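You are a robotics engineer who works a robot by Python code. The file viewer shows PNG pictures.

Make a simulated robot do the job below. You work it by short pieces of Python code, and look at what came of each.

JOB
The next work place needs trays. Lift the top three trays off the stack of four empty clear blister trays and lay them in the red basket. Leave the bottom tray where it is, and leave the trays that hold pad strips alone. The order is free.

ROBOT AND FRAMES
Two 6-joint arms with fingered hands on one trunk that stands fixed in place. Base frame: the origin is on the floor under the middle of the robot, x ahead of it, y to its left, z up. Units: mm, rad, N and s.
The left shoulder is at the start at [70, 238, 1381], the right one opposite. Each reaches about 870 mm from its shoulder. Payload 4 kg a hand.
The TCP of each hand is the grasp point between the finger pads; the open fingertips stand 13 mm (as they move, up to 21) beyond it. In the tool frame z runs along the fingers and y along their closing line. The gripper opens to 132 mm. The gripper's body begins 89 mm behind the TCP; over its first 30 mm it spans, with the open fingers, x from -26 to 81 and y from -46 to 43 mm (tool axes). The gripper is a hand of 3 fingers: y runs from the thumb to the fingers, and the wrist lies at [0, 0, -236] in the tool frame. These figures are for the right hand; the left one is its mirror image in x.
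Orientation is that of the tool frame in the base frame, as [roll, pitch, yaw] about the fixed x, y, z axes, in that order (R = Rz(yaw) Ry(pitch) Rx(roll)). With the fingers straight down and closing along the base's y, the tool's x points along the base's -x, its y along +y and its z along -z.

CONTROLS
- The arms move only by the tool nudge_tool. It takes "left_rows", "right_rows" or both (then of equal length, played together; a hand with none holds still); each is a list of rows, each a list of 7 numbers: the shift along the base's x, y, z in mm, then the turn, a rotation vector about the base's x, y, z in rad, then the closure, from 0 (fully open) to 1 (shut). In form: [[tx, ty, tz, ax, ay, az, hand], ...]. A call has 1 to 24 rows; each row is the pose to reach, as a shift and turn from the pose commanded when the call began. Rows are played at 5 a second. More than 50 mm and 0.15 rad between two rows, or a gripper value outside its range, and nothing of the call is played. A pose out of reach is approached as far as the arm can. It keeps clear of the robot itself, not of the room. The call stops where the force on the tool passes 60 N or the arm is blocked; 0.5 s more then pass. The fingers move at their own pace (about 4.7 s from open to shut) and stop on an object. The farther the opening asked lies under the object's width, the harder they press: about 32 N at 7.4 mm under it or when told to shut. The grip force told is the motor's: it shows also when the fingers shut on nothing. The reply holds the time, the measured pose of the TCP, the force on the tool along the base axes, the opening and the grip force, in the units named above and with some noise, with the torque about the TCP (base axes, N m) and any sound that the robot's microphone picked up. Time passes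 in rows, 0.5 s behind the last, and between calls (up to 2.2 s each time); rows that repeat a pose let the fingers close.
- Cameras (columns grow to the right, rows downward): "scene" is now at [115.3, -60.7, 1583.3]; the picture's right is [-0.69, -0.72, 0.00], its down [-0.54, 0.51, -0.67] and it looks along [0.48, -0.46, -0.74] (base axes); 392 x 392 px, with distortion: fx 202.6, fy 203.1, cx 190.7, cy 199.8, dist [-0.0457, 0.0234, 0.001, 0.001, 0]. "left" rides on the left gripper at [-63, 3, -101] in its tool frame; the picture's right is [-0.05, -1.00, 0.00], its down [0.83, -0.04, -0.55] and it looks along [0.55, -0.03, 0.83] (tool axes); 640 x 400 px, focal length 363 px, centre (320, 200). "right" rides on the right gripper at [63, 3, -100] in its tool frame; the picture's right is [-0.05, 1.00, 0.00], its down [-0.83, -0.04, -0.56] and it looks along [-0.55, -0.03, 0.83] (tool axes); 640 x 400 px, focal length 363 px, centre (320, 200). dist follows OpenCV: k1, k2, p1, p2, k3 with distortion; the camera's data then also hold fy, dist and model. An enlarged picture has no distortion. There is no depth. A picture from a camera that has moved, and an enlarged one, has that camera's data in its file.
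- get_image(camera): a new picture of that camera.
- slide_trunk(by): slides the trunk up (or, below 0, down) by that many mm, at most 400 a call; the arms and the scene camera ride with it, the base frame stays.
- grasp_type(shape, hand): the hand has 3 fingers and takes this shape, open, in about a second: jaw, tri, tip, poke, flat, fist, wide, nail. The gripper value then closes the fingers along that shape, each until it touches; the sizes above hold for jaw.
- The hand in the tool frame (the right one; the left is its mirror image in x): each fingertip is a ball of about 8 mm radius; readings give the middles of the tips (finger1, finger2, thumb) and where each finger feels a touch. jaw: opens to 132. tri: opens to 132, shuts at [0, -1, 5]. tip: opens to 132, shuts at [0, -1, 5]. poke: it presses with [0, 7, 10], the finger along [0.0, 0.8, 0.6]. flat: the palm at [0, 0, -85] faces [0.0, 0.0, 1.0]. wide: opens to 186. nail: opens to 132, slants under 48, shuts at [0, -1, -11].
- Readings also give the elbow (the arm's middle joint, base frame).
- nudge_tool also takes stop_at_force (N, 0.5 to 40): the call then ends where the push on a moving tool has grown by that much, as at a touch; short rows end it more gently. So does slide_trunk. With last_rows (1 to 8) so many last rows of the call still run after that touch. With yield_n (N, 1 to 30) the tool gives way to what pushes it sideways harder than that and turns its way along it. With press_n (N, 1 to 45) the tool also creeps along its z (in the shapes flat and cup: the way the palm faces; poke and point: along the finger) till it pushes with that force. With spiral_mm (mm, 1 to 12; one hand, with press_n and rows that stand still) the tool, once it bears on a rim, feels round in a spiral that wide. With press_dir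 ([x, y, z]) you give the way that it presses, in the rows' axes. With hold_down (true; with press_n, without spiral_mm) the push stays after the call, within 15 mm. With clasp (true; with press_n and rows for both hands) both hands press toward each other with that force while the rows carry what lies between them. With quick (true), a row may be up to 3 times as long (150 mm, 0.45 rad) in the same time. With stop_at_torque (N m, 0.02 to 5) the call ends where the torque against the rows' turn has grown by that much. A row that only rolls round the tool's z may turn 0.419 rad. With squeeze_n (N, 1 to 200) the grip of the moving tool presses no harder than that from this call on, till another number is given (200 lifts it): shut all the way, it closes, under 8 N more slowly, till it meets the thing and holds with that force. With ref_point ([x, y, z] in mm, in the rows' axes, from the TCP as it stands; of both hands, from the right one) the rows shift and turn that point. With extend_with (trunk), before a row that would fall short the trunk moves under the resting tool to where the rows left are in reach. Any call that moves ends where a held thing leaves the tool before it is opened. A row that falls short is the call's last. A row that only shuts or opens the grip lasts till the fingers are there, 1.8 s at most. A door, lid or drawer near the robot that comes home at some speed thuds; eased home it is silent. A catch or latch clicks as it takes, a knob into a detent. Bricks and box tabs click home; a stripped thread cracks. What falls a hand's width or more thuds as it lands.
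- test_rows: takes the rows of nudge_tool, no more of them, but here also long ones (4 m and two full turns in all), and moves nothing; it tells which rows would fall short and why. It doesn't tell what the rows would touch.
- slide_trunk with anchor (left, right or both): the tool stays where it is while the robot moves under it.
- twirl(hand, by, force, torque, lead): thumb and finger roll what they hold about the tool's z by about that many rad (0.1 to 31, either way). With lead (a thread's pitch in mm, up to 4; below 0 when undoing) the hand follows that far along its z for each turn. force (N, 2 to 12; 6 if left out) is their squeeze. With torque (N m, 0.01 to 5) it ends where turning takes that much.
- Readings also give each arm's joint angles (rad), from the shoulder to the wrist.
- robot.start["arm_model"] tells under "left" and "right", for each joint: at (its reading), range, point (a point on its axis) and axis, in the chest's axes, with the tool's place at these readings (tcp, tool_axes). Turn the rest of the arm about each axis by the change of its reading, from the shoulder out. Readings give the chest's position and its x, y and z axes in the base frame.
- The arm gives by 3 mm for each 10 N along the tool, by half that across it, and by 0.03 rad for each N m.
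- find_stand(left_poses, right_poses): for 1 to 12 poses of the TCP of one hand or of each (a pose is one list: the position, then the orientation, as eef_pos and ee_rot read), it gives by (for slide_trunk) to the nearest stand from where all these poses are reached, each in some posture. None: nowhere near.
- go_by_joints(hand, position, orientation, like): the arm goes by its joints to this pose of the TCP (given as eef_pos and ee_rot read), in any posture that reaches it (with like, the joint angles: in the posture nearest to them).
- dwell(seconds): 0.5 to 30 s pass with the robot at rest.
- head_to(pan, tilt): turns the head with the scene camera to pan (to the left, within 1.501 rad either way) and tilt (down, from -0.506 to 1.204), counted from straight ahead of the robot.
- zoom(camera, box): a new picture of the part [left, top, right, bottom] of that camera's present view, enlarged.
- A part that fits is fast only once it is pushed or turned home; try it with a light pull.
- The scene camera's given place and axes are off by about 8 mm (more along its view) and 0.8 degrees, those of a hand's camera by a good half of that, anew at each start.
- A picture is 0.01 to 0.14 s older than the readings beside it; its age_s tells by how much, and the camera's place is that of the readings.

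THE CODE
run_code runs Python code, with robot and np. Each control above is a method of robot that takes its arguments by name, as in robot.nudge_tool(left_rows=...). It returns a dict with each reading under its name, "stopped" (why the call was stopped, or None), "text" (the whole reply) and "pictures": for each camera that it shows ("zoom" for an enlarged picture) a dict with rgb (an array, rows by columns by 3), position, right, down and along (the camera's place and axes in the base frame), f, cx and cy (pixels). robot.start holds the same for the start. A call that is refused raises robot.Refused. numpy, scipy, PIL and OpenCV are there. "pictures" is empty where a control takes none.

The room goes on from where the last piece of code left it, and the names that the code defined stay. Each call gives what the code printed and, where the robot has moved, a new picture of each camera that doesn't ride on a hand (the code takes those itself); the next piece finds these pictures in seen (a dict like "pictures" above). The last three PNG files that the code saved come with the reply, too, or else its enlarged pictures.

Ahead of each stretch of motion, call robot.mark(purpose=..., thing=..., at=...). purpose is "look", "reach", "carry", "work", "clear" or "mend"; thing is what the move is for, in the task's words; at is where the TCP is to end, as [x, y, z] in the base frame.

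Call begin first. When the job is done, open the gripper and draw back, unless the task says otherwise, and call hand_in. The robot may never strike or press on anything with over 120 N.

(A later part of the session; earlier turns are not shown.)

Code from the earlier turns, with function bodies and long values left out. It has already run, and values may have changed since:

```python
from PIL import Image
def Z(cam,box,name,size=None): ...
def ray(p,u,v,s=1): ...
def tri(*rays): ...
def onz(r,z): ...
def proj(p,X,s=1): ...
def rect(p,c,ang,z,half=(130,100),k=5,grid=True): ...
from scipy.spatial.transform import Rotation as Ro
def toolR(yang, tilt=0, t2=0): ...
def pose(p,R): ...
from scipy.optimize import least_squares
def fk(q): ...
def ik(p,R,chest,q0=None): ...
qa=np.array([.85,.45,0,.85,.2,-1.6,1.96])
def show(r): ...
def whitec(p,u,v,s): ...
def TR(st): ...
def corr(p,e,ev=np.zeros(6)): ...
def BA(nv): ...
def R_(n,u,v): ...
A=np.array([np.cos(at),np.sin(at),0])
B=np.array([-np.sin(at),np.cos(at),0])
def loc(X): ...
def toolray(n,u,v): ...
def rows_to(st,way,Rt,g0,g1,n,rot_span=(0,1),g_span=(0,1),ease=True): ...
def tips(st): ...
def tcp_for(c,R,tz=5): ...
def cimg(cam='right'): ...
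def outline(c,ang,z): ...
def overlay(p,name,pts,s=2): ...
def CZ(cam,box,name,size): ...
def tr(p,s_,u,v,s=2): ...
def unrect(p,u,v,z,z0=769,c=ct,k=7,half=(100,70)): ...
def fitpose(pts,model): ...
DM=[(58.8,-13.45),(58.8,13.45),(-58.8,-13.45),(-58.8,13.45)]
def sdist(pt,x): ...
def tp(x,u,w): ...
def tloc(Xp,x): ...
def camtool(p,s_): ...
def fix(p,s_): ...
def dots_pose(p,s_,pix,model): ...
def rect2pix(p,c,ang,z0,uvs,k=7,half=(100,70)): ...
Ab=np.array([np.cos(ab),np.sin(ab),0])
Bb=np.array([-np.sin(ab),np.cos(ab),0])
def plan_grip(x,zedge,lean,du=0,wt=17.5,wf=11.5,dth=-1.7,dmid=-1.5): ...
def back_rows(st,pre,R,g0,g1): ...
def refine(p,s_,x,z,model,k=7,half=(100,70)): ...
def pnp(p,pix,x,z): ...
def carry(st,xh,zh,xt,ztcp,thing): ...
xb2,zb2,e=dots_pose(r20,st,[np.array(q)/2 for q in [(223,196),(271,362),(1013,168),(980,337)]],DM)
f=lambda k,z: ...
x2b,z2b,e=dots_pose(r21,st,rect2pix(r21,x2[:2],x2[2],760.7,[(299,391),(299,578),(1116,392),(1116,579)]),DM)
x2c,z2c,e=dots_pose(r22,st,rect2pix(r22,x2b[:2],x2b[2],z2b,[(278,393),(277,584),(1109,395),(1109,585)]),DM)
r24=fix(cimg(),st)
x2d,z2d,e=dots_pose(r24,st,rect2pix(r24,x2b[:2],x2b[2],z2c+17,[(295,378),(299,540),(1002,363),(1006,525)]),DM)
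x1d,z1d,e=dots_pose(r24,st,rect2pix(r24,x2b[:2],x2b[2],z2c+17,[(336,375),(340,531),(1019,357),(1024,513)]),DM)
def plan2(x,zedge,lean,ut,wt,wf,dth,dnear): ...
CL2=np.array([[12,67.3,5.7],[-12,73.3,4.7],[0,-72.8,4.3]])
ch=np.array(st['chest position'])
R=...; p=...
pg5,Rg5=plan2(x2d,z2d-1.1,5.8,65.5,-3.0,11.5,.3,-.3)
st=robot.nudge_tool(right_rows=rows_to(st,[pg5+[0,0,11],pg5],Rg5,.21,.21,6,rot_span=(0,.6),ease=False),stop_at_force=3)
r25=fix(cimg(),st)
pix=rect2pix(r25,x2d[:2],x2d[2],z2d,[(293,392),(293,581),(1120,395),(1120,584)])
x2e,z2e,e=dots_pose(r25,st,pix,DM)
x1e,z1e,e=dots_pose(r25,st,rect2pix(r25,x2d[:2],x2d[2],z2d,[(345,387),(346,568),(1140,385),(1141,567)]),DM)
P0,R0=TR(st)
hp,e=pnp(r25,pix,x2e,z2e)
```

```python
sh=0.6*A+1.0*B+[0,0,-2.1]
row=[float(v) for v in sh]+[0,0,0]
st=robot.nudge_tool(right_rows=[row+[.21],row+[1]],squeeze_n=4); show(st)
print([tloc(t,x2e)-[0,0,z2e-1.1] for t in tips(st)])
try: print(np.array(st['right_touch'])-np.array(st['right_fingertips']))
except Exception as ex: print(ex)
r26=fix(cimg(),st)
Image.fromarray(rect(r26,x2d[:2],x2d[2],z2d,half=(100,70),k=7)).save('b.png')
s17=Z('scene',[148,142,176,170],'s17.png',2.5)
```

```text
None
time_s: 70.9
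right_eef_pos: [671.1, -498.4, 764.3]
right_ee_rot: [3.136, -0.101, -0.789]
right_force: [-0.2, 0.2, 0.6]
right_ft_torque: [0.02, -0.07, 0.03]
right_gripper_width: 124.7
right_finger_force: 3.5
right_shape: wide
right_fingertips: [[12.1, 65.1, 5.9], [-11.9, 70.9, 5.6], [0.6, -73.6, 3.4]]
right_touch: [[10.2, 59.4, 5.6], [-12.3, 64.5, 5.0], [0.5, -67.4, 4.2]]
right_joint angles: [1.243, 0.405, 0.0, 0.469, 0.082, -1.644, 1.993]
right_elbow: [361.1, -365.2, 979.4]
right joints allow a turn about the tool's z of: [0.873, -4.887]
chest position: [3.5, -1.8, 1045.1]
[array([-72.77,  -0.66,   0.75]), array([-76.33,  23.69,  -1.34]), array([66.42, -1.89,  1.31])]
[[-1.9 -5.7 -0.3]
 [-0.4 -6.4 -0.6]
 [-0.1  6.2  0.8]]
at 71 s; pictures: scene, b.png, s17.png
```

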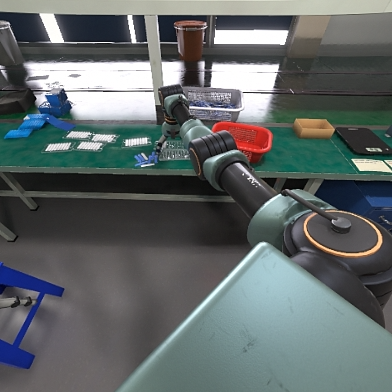

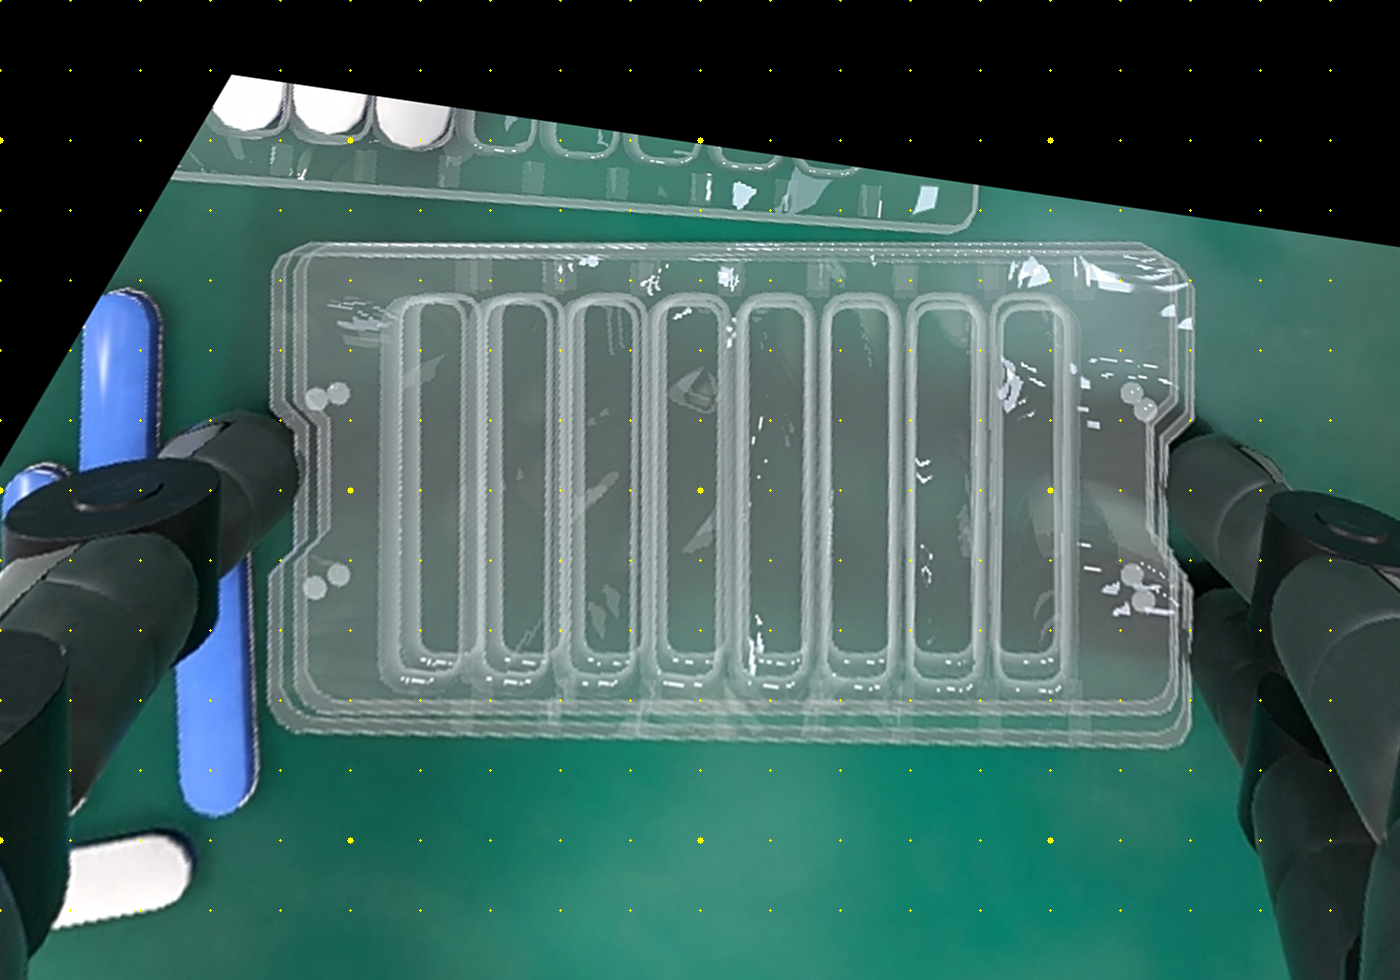

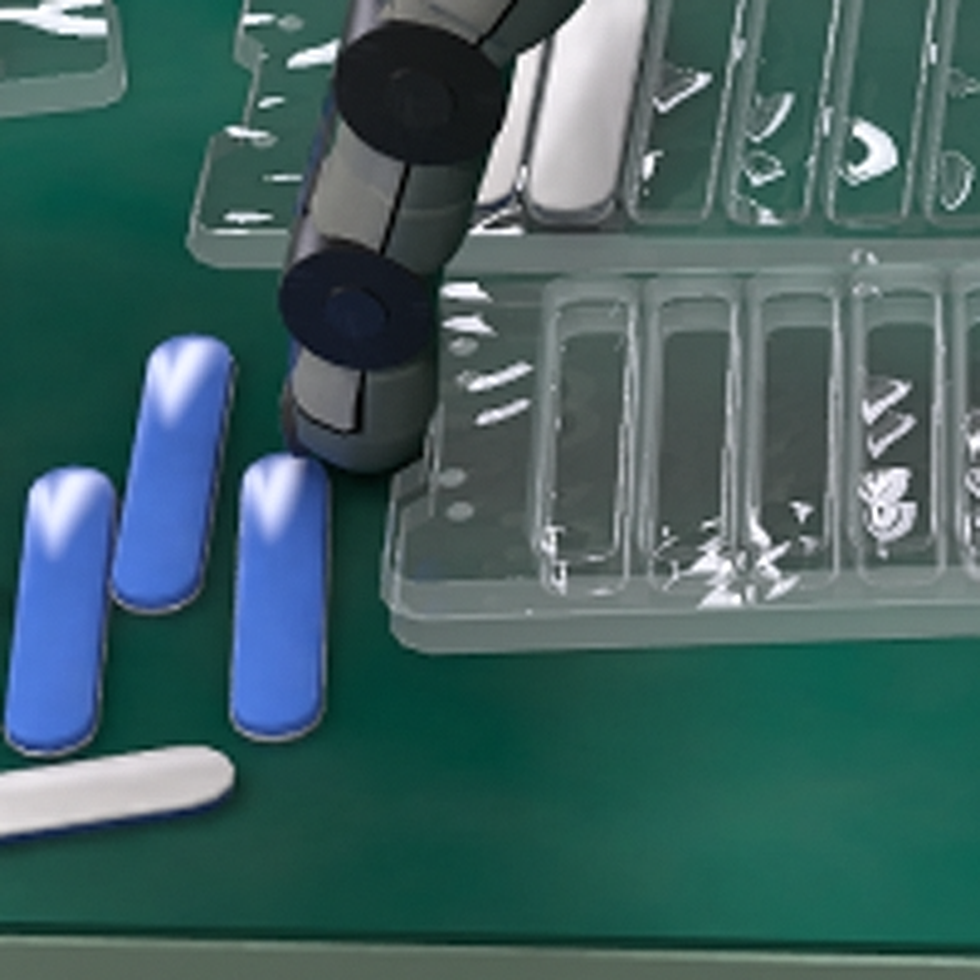

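```python
robot.mark(purpose='carry',thing='third empty blister tray',at=[510,-702,772])
st=robot.nudge_tool(right_rows=[[0,0,z,0,0,0,1] for z in (1.5,4,7,11,17)]); show(st)
if st['stopped'] or st['right_gripper_width']<119:
    robot.mark(purpose='mend',thing='third empty blister tray',at=[float(v) for v in TR(st)[0]])
    st=robot.nudge_tool(right_rows=[[0,0,5,0,0,0,.225]]); show(st)
r27=fix(cimg(),st); st27=st
Image.fromarray(rect(r27,x2d[:2],x2d[2],z2d+17,half=(100,70),k=7)).save('b.png')
s18=Z('scene',[148,128,198,178],'s18.png',3)
```

```text
None
time_s: 72.4
right_eef_pos: [672.8, -498.0, 781.3]
right_ee_rot: [3.136, -0.101, -0.789]
right_force: [0.7, -0.6, -0.4]
right_ft_torque: [0.03, 0.0, 0.01]
right_gripper_width: 124.6
right_finger_force: 3.7
right_shape: wide
right_fingertips: [[12.1, 65.1, 5.9], [-11.9, 70.9, 5.6], [0.6, -73.6, 3.4]]
right_touch: [[11.1, 58.6, 5.3], [-12.3, 65.5, 4.2], [0.0, -67.4, 4.8]]
right_joint angles: [1.258, 0.405, 0.0, 0.494, 0.077, -1.682, 1.993]
right_elbow: [359.4, -364.8, 983.6]
right joints allow a turn about the tool's z of: [0.873, -4.887]
chest position: [3.5, -1.7, 1045.1]
at 72 s; pictures: scene, b.png, s18.png
```

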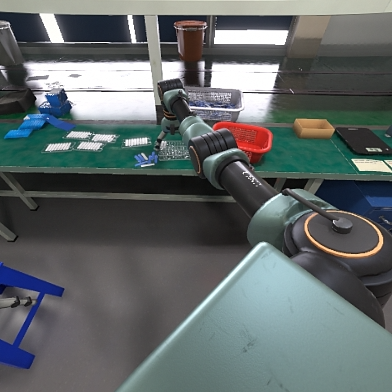

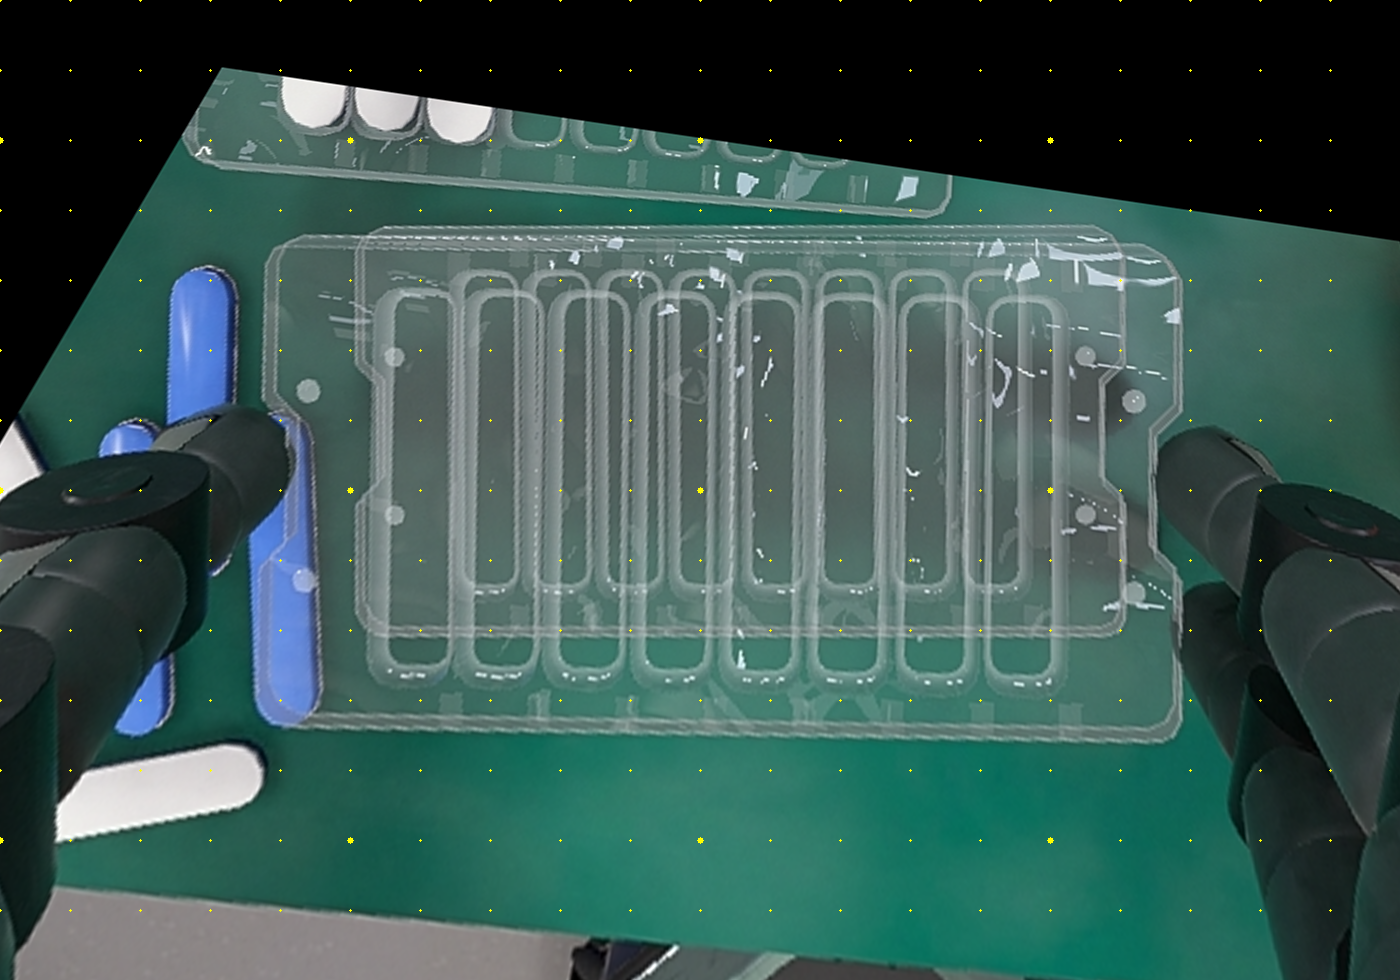

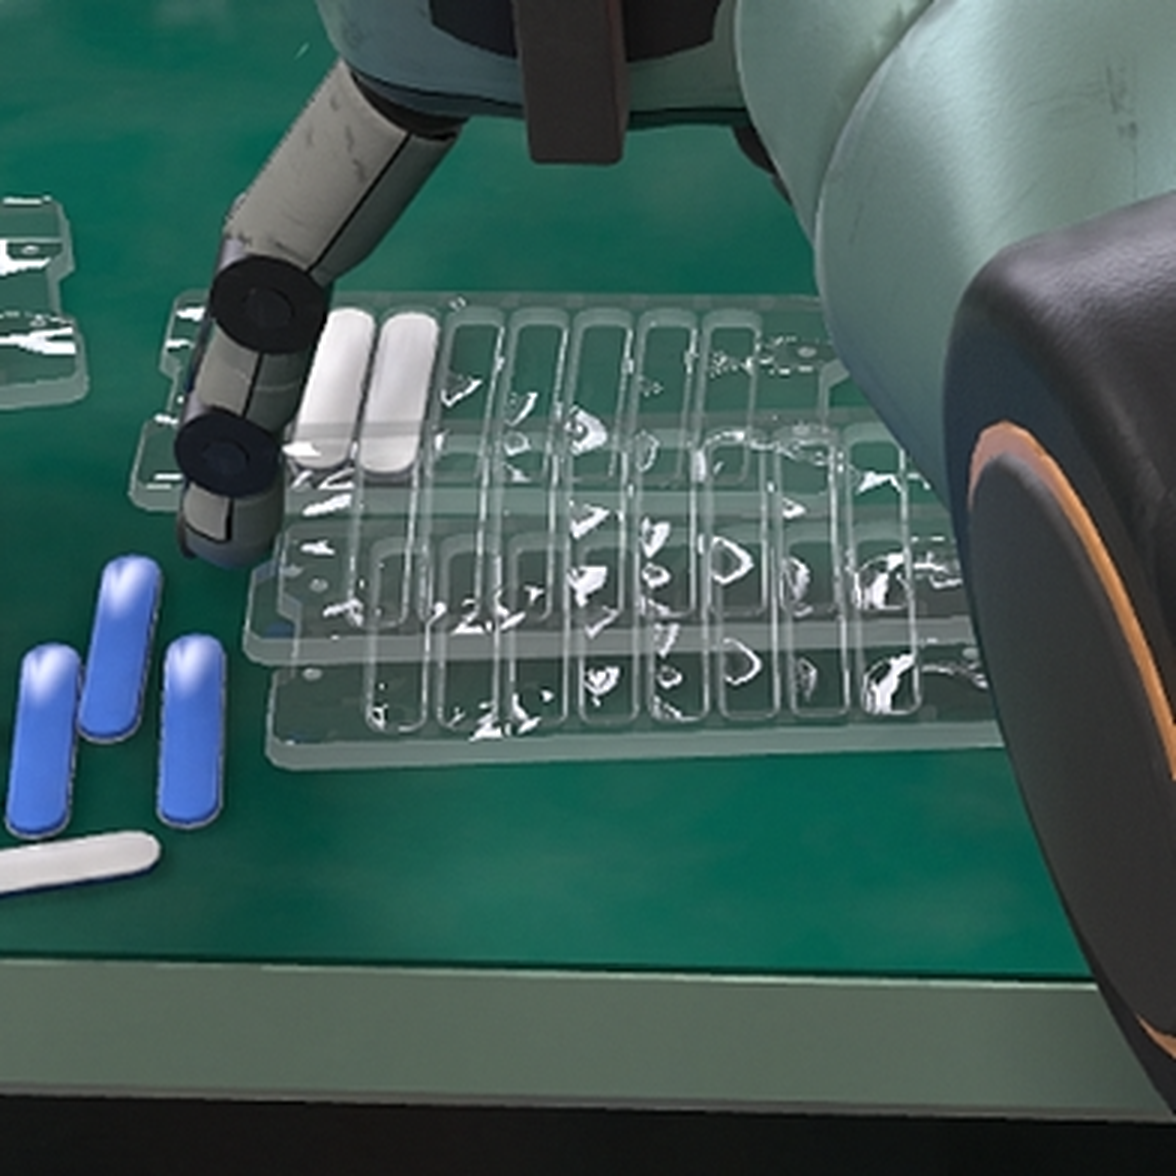

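```python
xh,zh,e=dots_pose(r27,st,rect2pix(r27,x2d[:2],x2d[2],z2d+17,[(308,391),(305,581),(1134,402),(1133,593)]),DM); print('held',xh,np.degrees(xh[2]),zh,e)
x1f,z1f,e=dots_pose(r27,st,rect2pix(r27,x2d[:2],x2d[2],z2d+17,[(394,357),(394,514),(1085,356),(1086,514)]),DM); print('1',loc(np.r_[x1f[:2],z1f]),np.degrees(x1f[2]),e)
P0,R0=TR(st); ztcp=zb2+4.45+0.8+(P0[2]-zh); print(ztcp)
Rz=Ro.from_rotvec([0,0,xb2[2]-xh[2]]).as_matrix(); Rp=Rz@R0
off=Rz@(np.r_[xh[:2],zh]-P0); pp=np.r_[xb2[:2]-off[:2]-1.5*Bb[:2]-1.0*Ab[:2],ztcp]
f=lambda k,z: np.r_[(P0+(pp-P0)*k)[:2],z]
rows=rows_to(st,[f(.02,822),f(.09,851),f(.28,870),f(.72,870),f(.92,858),f(1,822),f(1,ztcp+14)],Rp,1,1,20,rot_span=(.1,.8))
print(robot.test_rows(right_rows=rows)['text'])
print([round(ik(P0+r_[:3],Ro.from_rotvec(r_[3:6]).as_matrix()@R0,ch,qa)[0][5],2) for r_ in np.array(rows)])
```

```text
held [ 678.32 -498.13    0.86    1.  ] 49.5007926218791 777.4065275052883 0.17473043349389172
1 [  3.86   0.19 755.85] 50.33609360871994 0.09537556443740414
771.8623608993025
every row is in reach
right fingertips at the last pose, as now bent (base frame): [[452.0, -742.0, 781.0], [437.0, -723.0, 779.0], [575.0, -676.0, 781.0]]
[np.float64(-1.64), np.float64(-1.66), np.float64(-1.69), np.float64(-1.72), np.float64(-1.76), np.float64(-1.81), np.float64(-1.86), np.float64(-1.9), np.float64(-1.93), np.float64(-1.94), np.float64(-1.94), np.float64(-1.94), np.float64(-1.93), np.float64(-1.9), np.float64(-1.87), np.float64(-1.83), np.float64(-1.8), np.float64(-1.78), np.float64(-1.77), np.float64(-1.76)]
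at 72 s; pictures: scene
```

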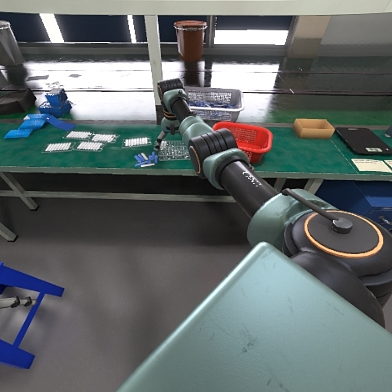

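```python
robot.mark(purpose='carry',thing='third empty blister tray',at=[float(v) for v in pp])
st=robot.nudge_tool(right_rows=rows); show(st)
if not st['stopped']:
    dz=float(np.clip(TR(st)[0][2]-ztcp,12.5,15))
    st=robot.nudge_tool(right_rows=[[0,0,-z*dz,0,0,0,1] for z in (.36,.72,1)],stop_at_force=2.5); show(st)
r28=fix(cimg(),st); overlay(r28,'a.png',[np.r_[tp(xb2,*m),zb2] for m in DM])
```

```text
None
time_s: 76.8
right_eef_pos: [506.1, -705.4, 785.5]
right_ee_rot: [3.137, -0.105, -1.158]
right_force: [0.0, -0.1, -0.5]
right_ft_torque: [0.02, 0.03, 0.03]
right_gripper_width: 126.5
right_finger_force: 3.7
right_shape: wide
right_fingertips: [[12.1, 65.1, 5.9], [-12.4, 71.1, 6.1], [0.0, -74.3, 4.7]]
right_touch: [[11.0, 59.4, 5.7], [-12.3, 63.9, 3.8], [0.3, -68.5, 6.1]]
right_joint angles: [0.967, 0.885, 0.0, 0.744, 0.421, -1.777, 2.077]
right_elbow: [253.9, -486.9, 954.5]
right joints allow a turn about the tool's z of: [0.873, -5.061]
chest position: [3.9, -1.2, 1045.2]
None
time_s: 77.8
right_eef_pos: [507.0, -704.8, 771.7]
right_ee_rot: [3.138, -0.105, -1.158]
right_force: [0.7, -0.1, 1.3]
right_ft_torque: [0.03, -0.06, -0.04]
right_gripper_width: 126.5
right_finger_force: 4.3
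right_shape: wide
right_fingertips: [[12.1, 65.1, 5.9], [-12.4, 71.1, 6.1], [0.0, -74.3, 4.7]]
right_touch: [[10.5, 59.0, 7.0], [-11.2, 63.9, 4.5], [-0.3, -67.9, 4.8]]
right_joint angles: [0.948, 0.88, 0.0, 0.731, 0.431, -1.749, 2.079]
right_elbow: [251.6, -482.7, 953.6]
right joints allow a turn about the tool's z of: [0.873, -5.061]
chest position: [3.8, -1.1, 1045.2]
at 78 s; pictures: scene, a.png
```

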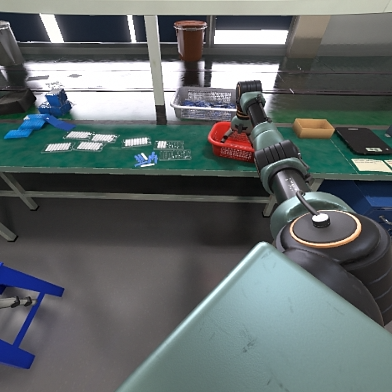

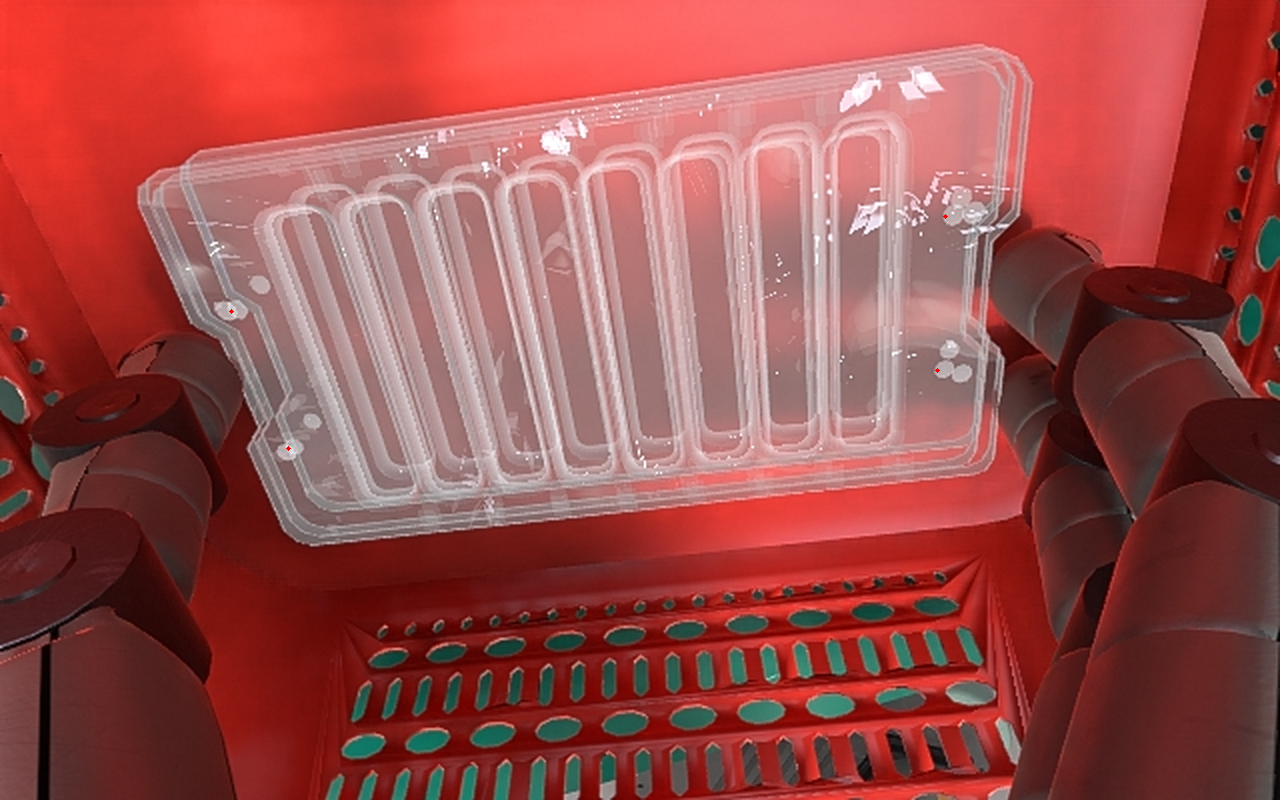

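```python
P0,R0=TR(st)
robot.mark(purpose='clear',thing='trays in the red basket',at=[float(v) for v in P0+[0,0,200]])
st=robot.nudge_tool(right_rows=[[0,0,0,0,0,0,.225]]); print(st['right_gripper_width'],st.get('right_touch'))
assert st['right_gripper_width']>133
st=robot.slide_trunk(by=200); show(st)
r29=fix(cimg(),st)
f1=Z('right',[150,0,490,212],'f1.png',2)
f2=Z('scene',[50,130,205,215],'f2.png',3)
f3=Z('scene',[138,145,203,210],'f3.png',3)
```

```text
142.3 None
None
time_s: 82.4
right_eef_pos: [505.9, -705.5, 970.7]
right_ee_rot: [3.135, -0.101, -1.158]
right_force: [0.3, -0.5, 0.6]
right_ft_torque: [-0.02, -0.03, -0.02]
right_gripper_width: 142.3
right_finger_force: 0.0
right_shape: wide
right_fingertips: [[11.7, 79.2, 2.2], [-11.8, 80.5, 2.4], [-0.5, -80.6, 1.3]]
right_joint angles: [0.953, 0.878, 0.0, 0.721, 0.424, -1.745, 2.075]
right_elbow: [252.4, -482.7, 1152.3]
chest position: [2.9, -1.9, 1245.9]
at 82 s; pictures: scene, f1.png, f2.png, f3.png
```

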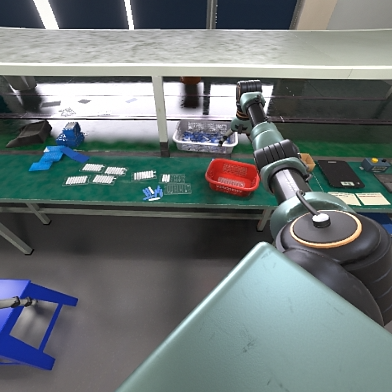

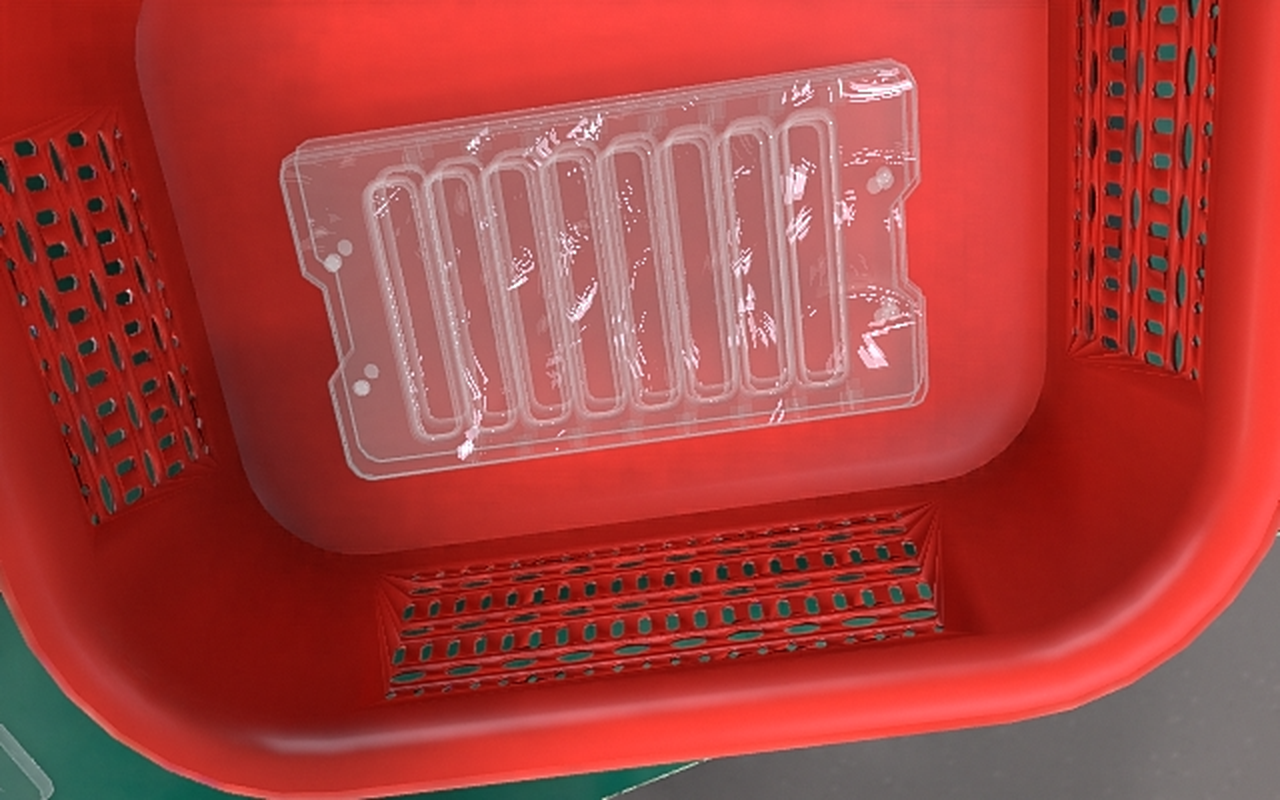

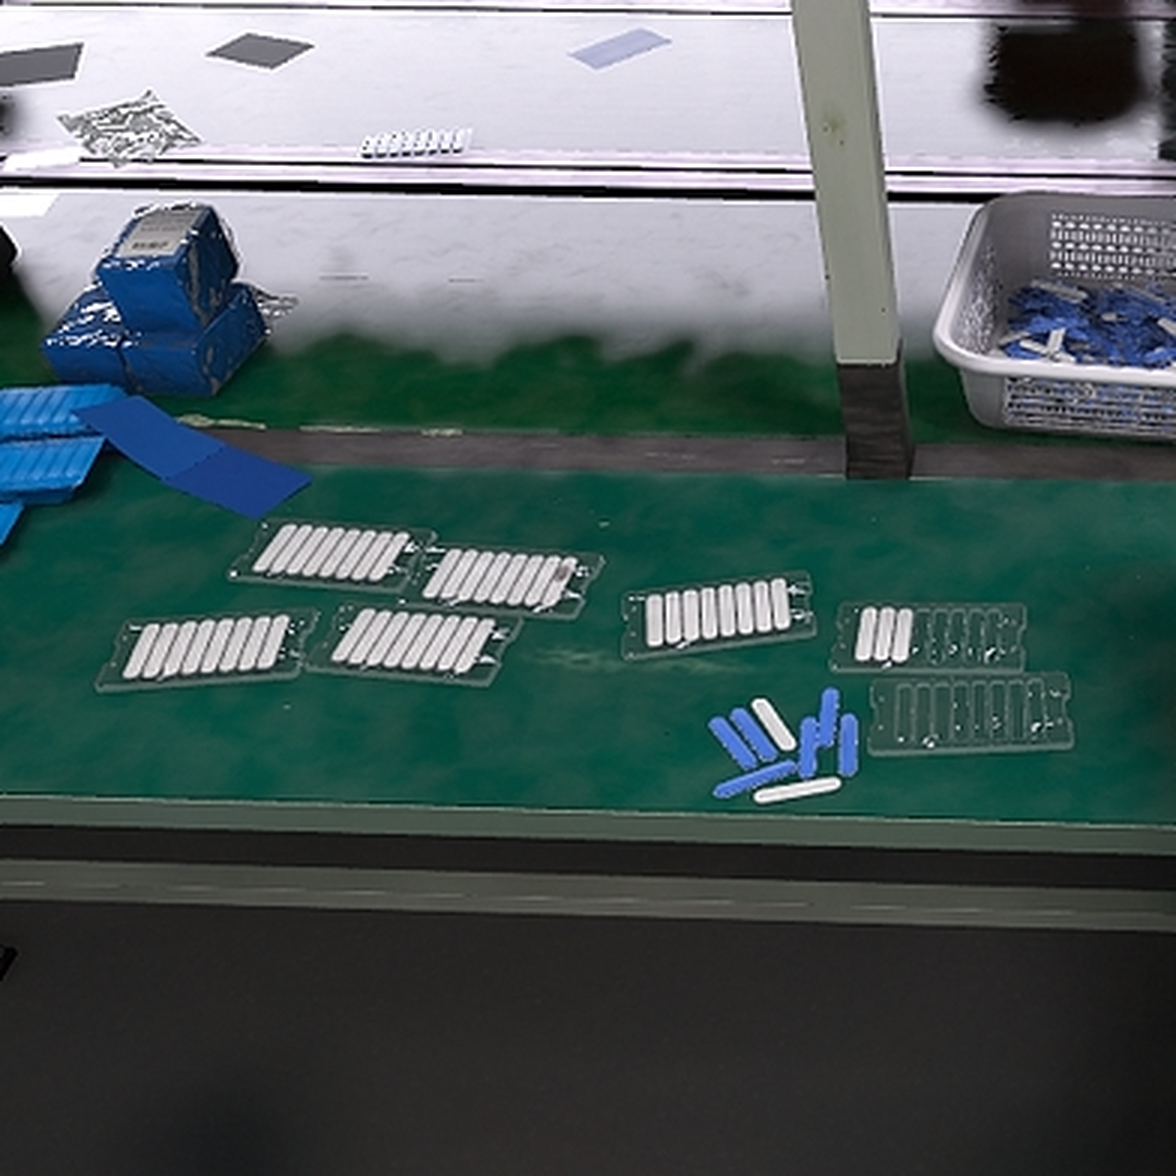

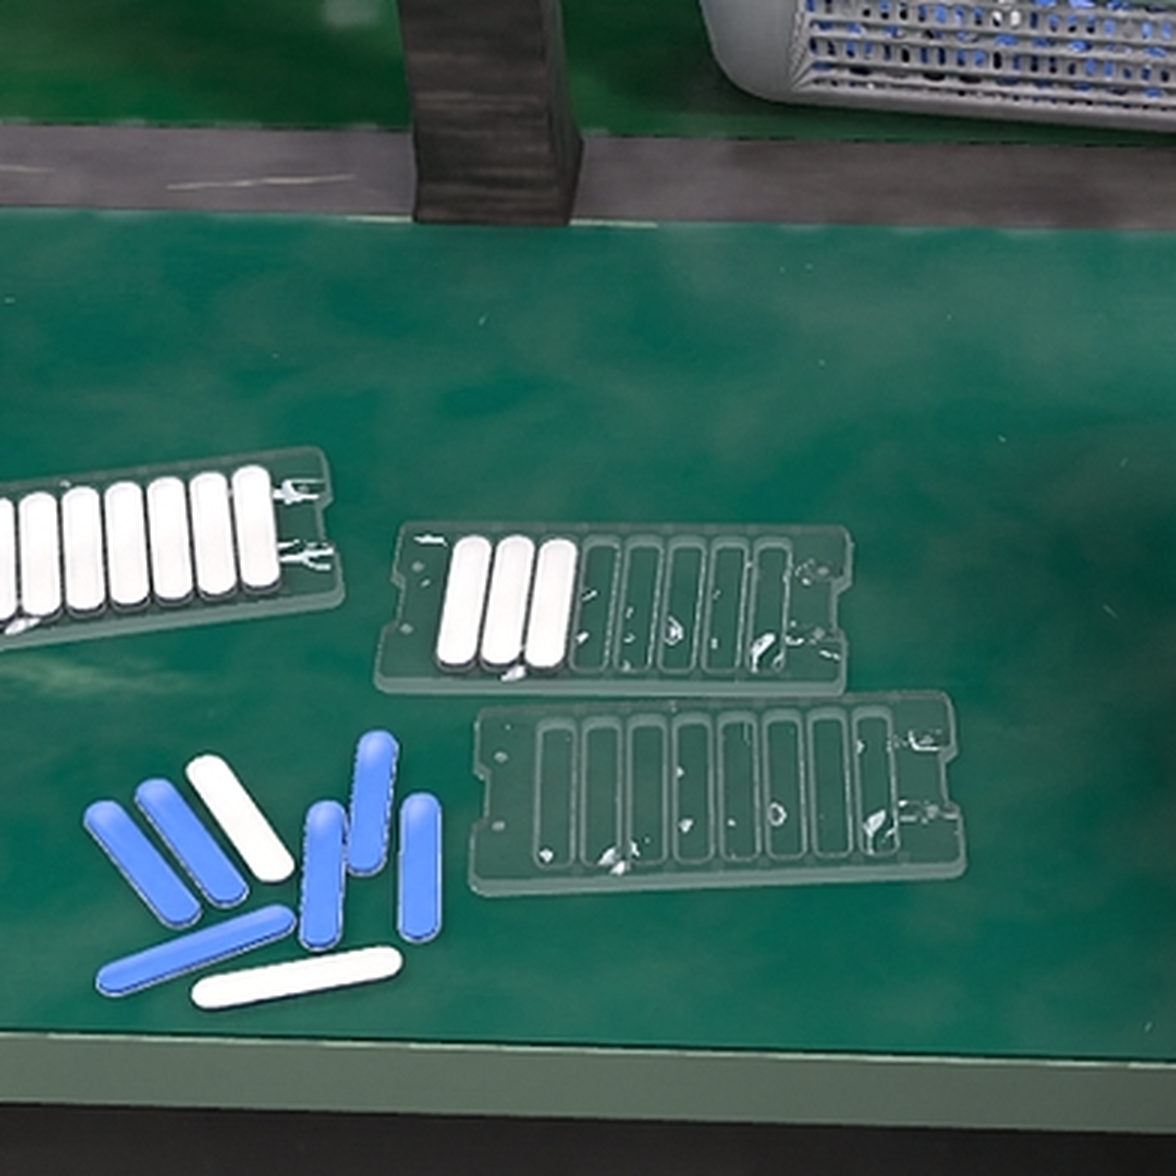

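Request:
hand_in()

```text
Handed in.
```

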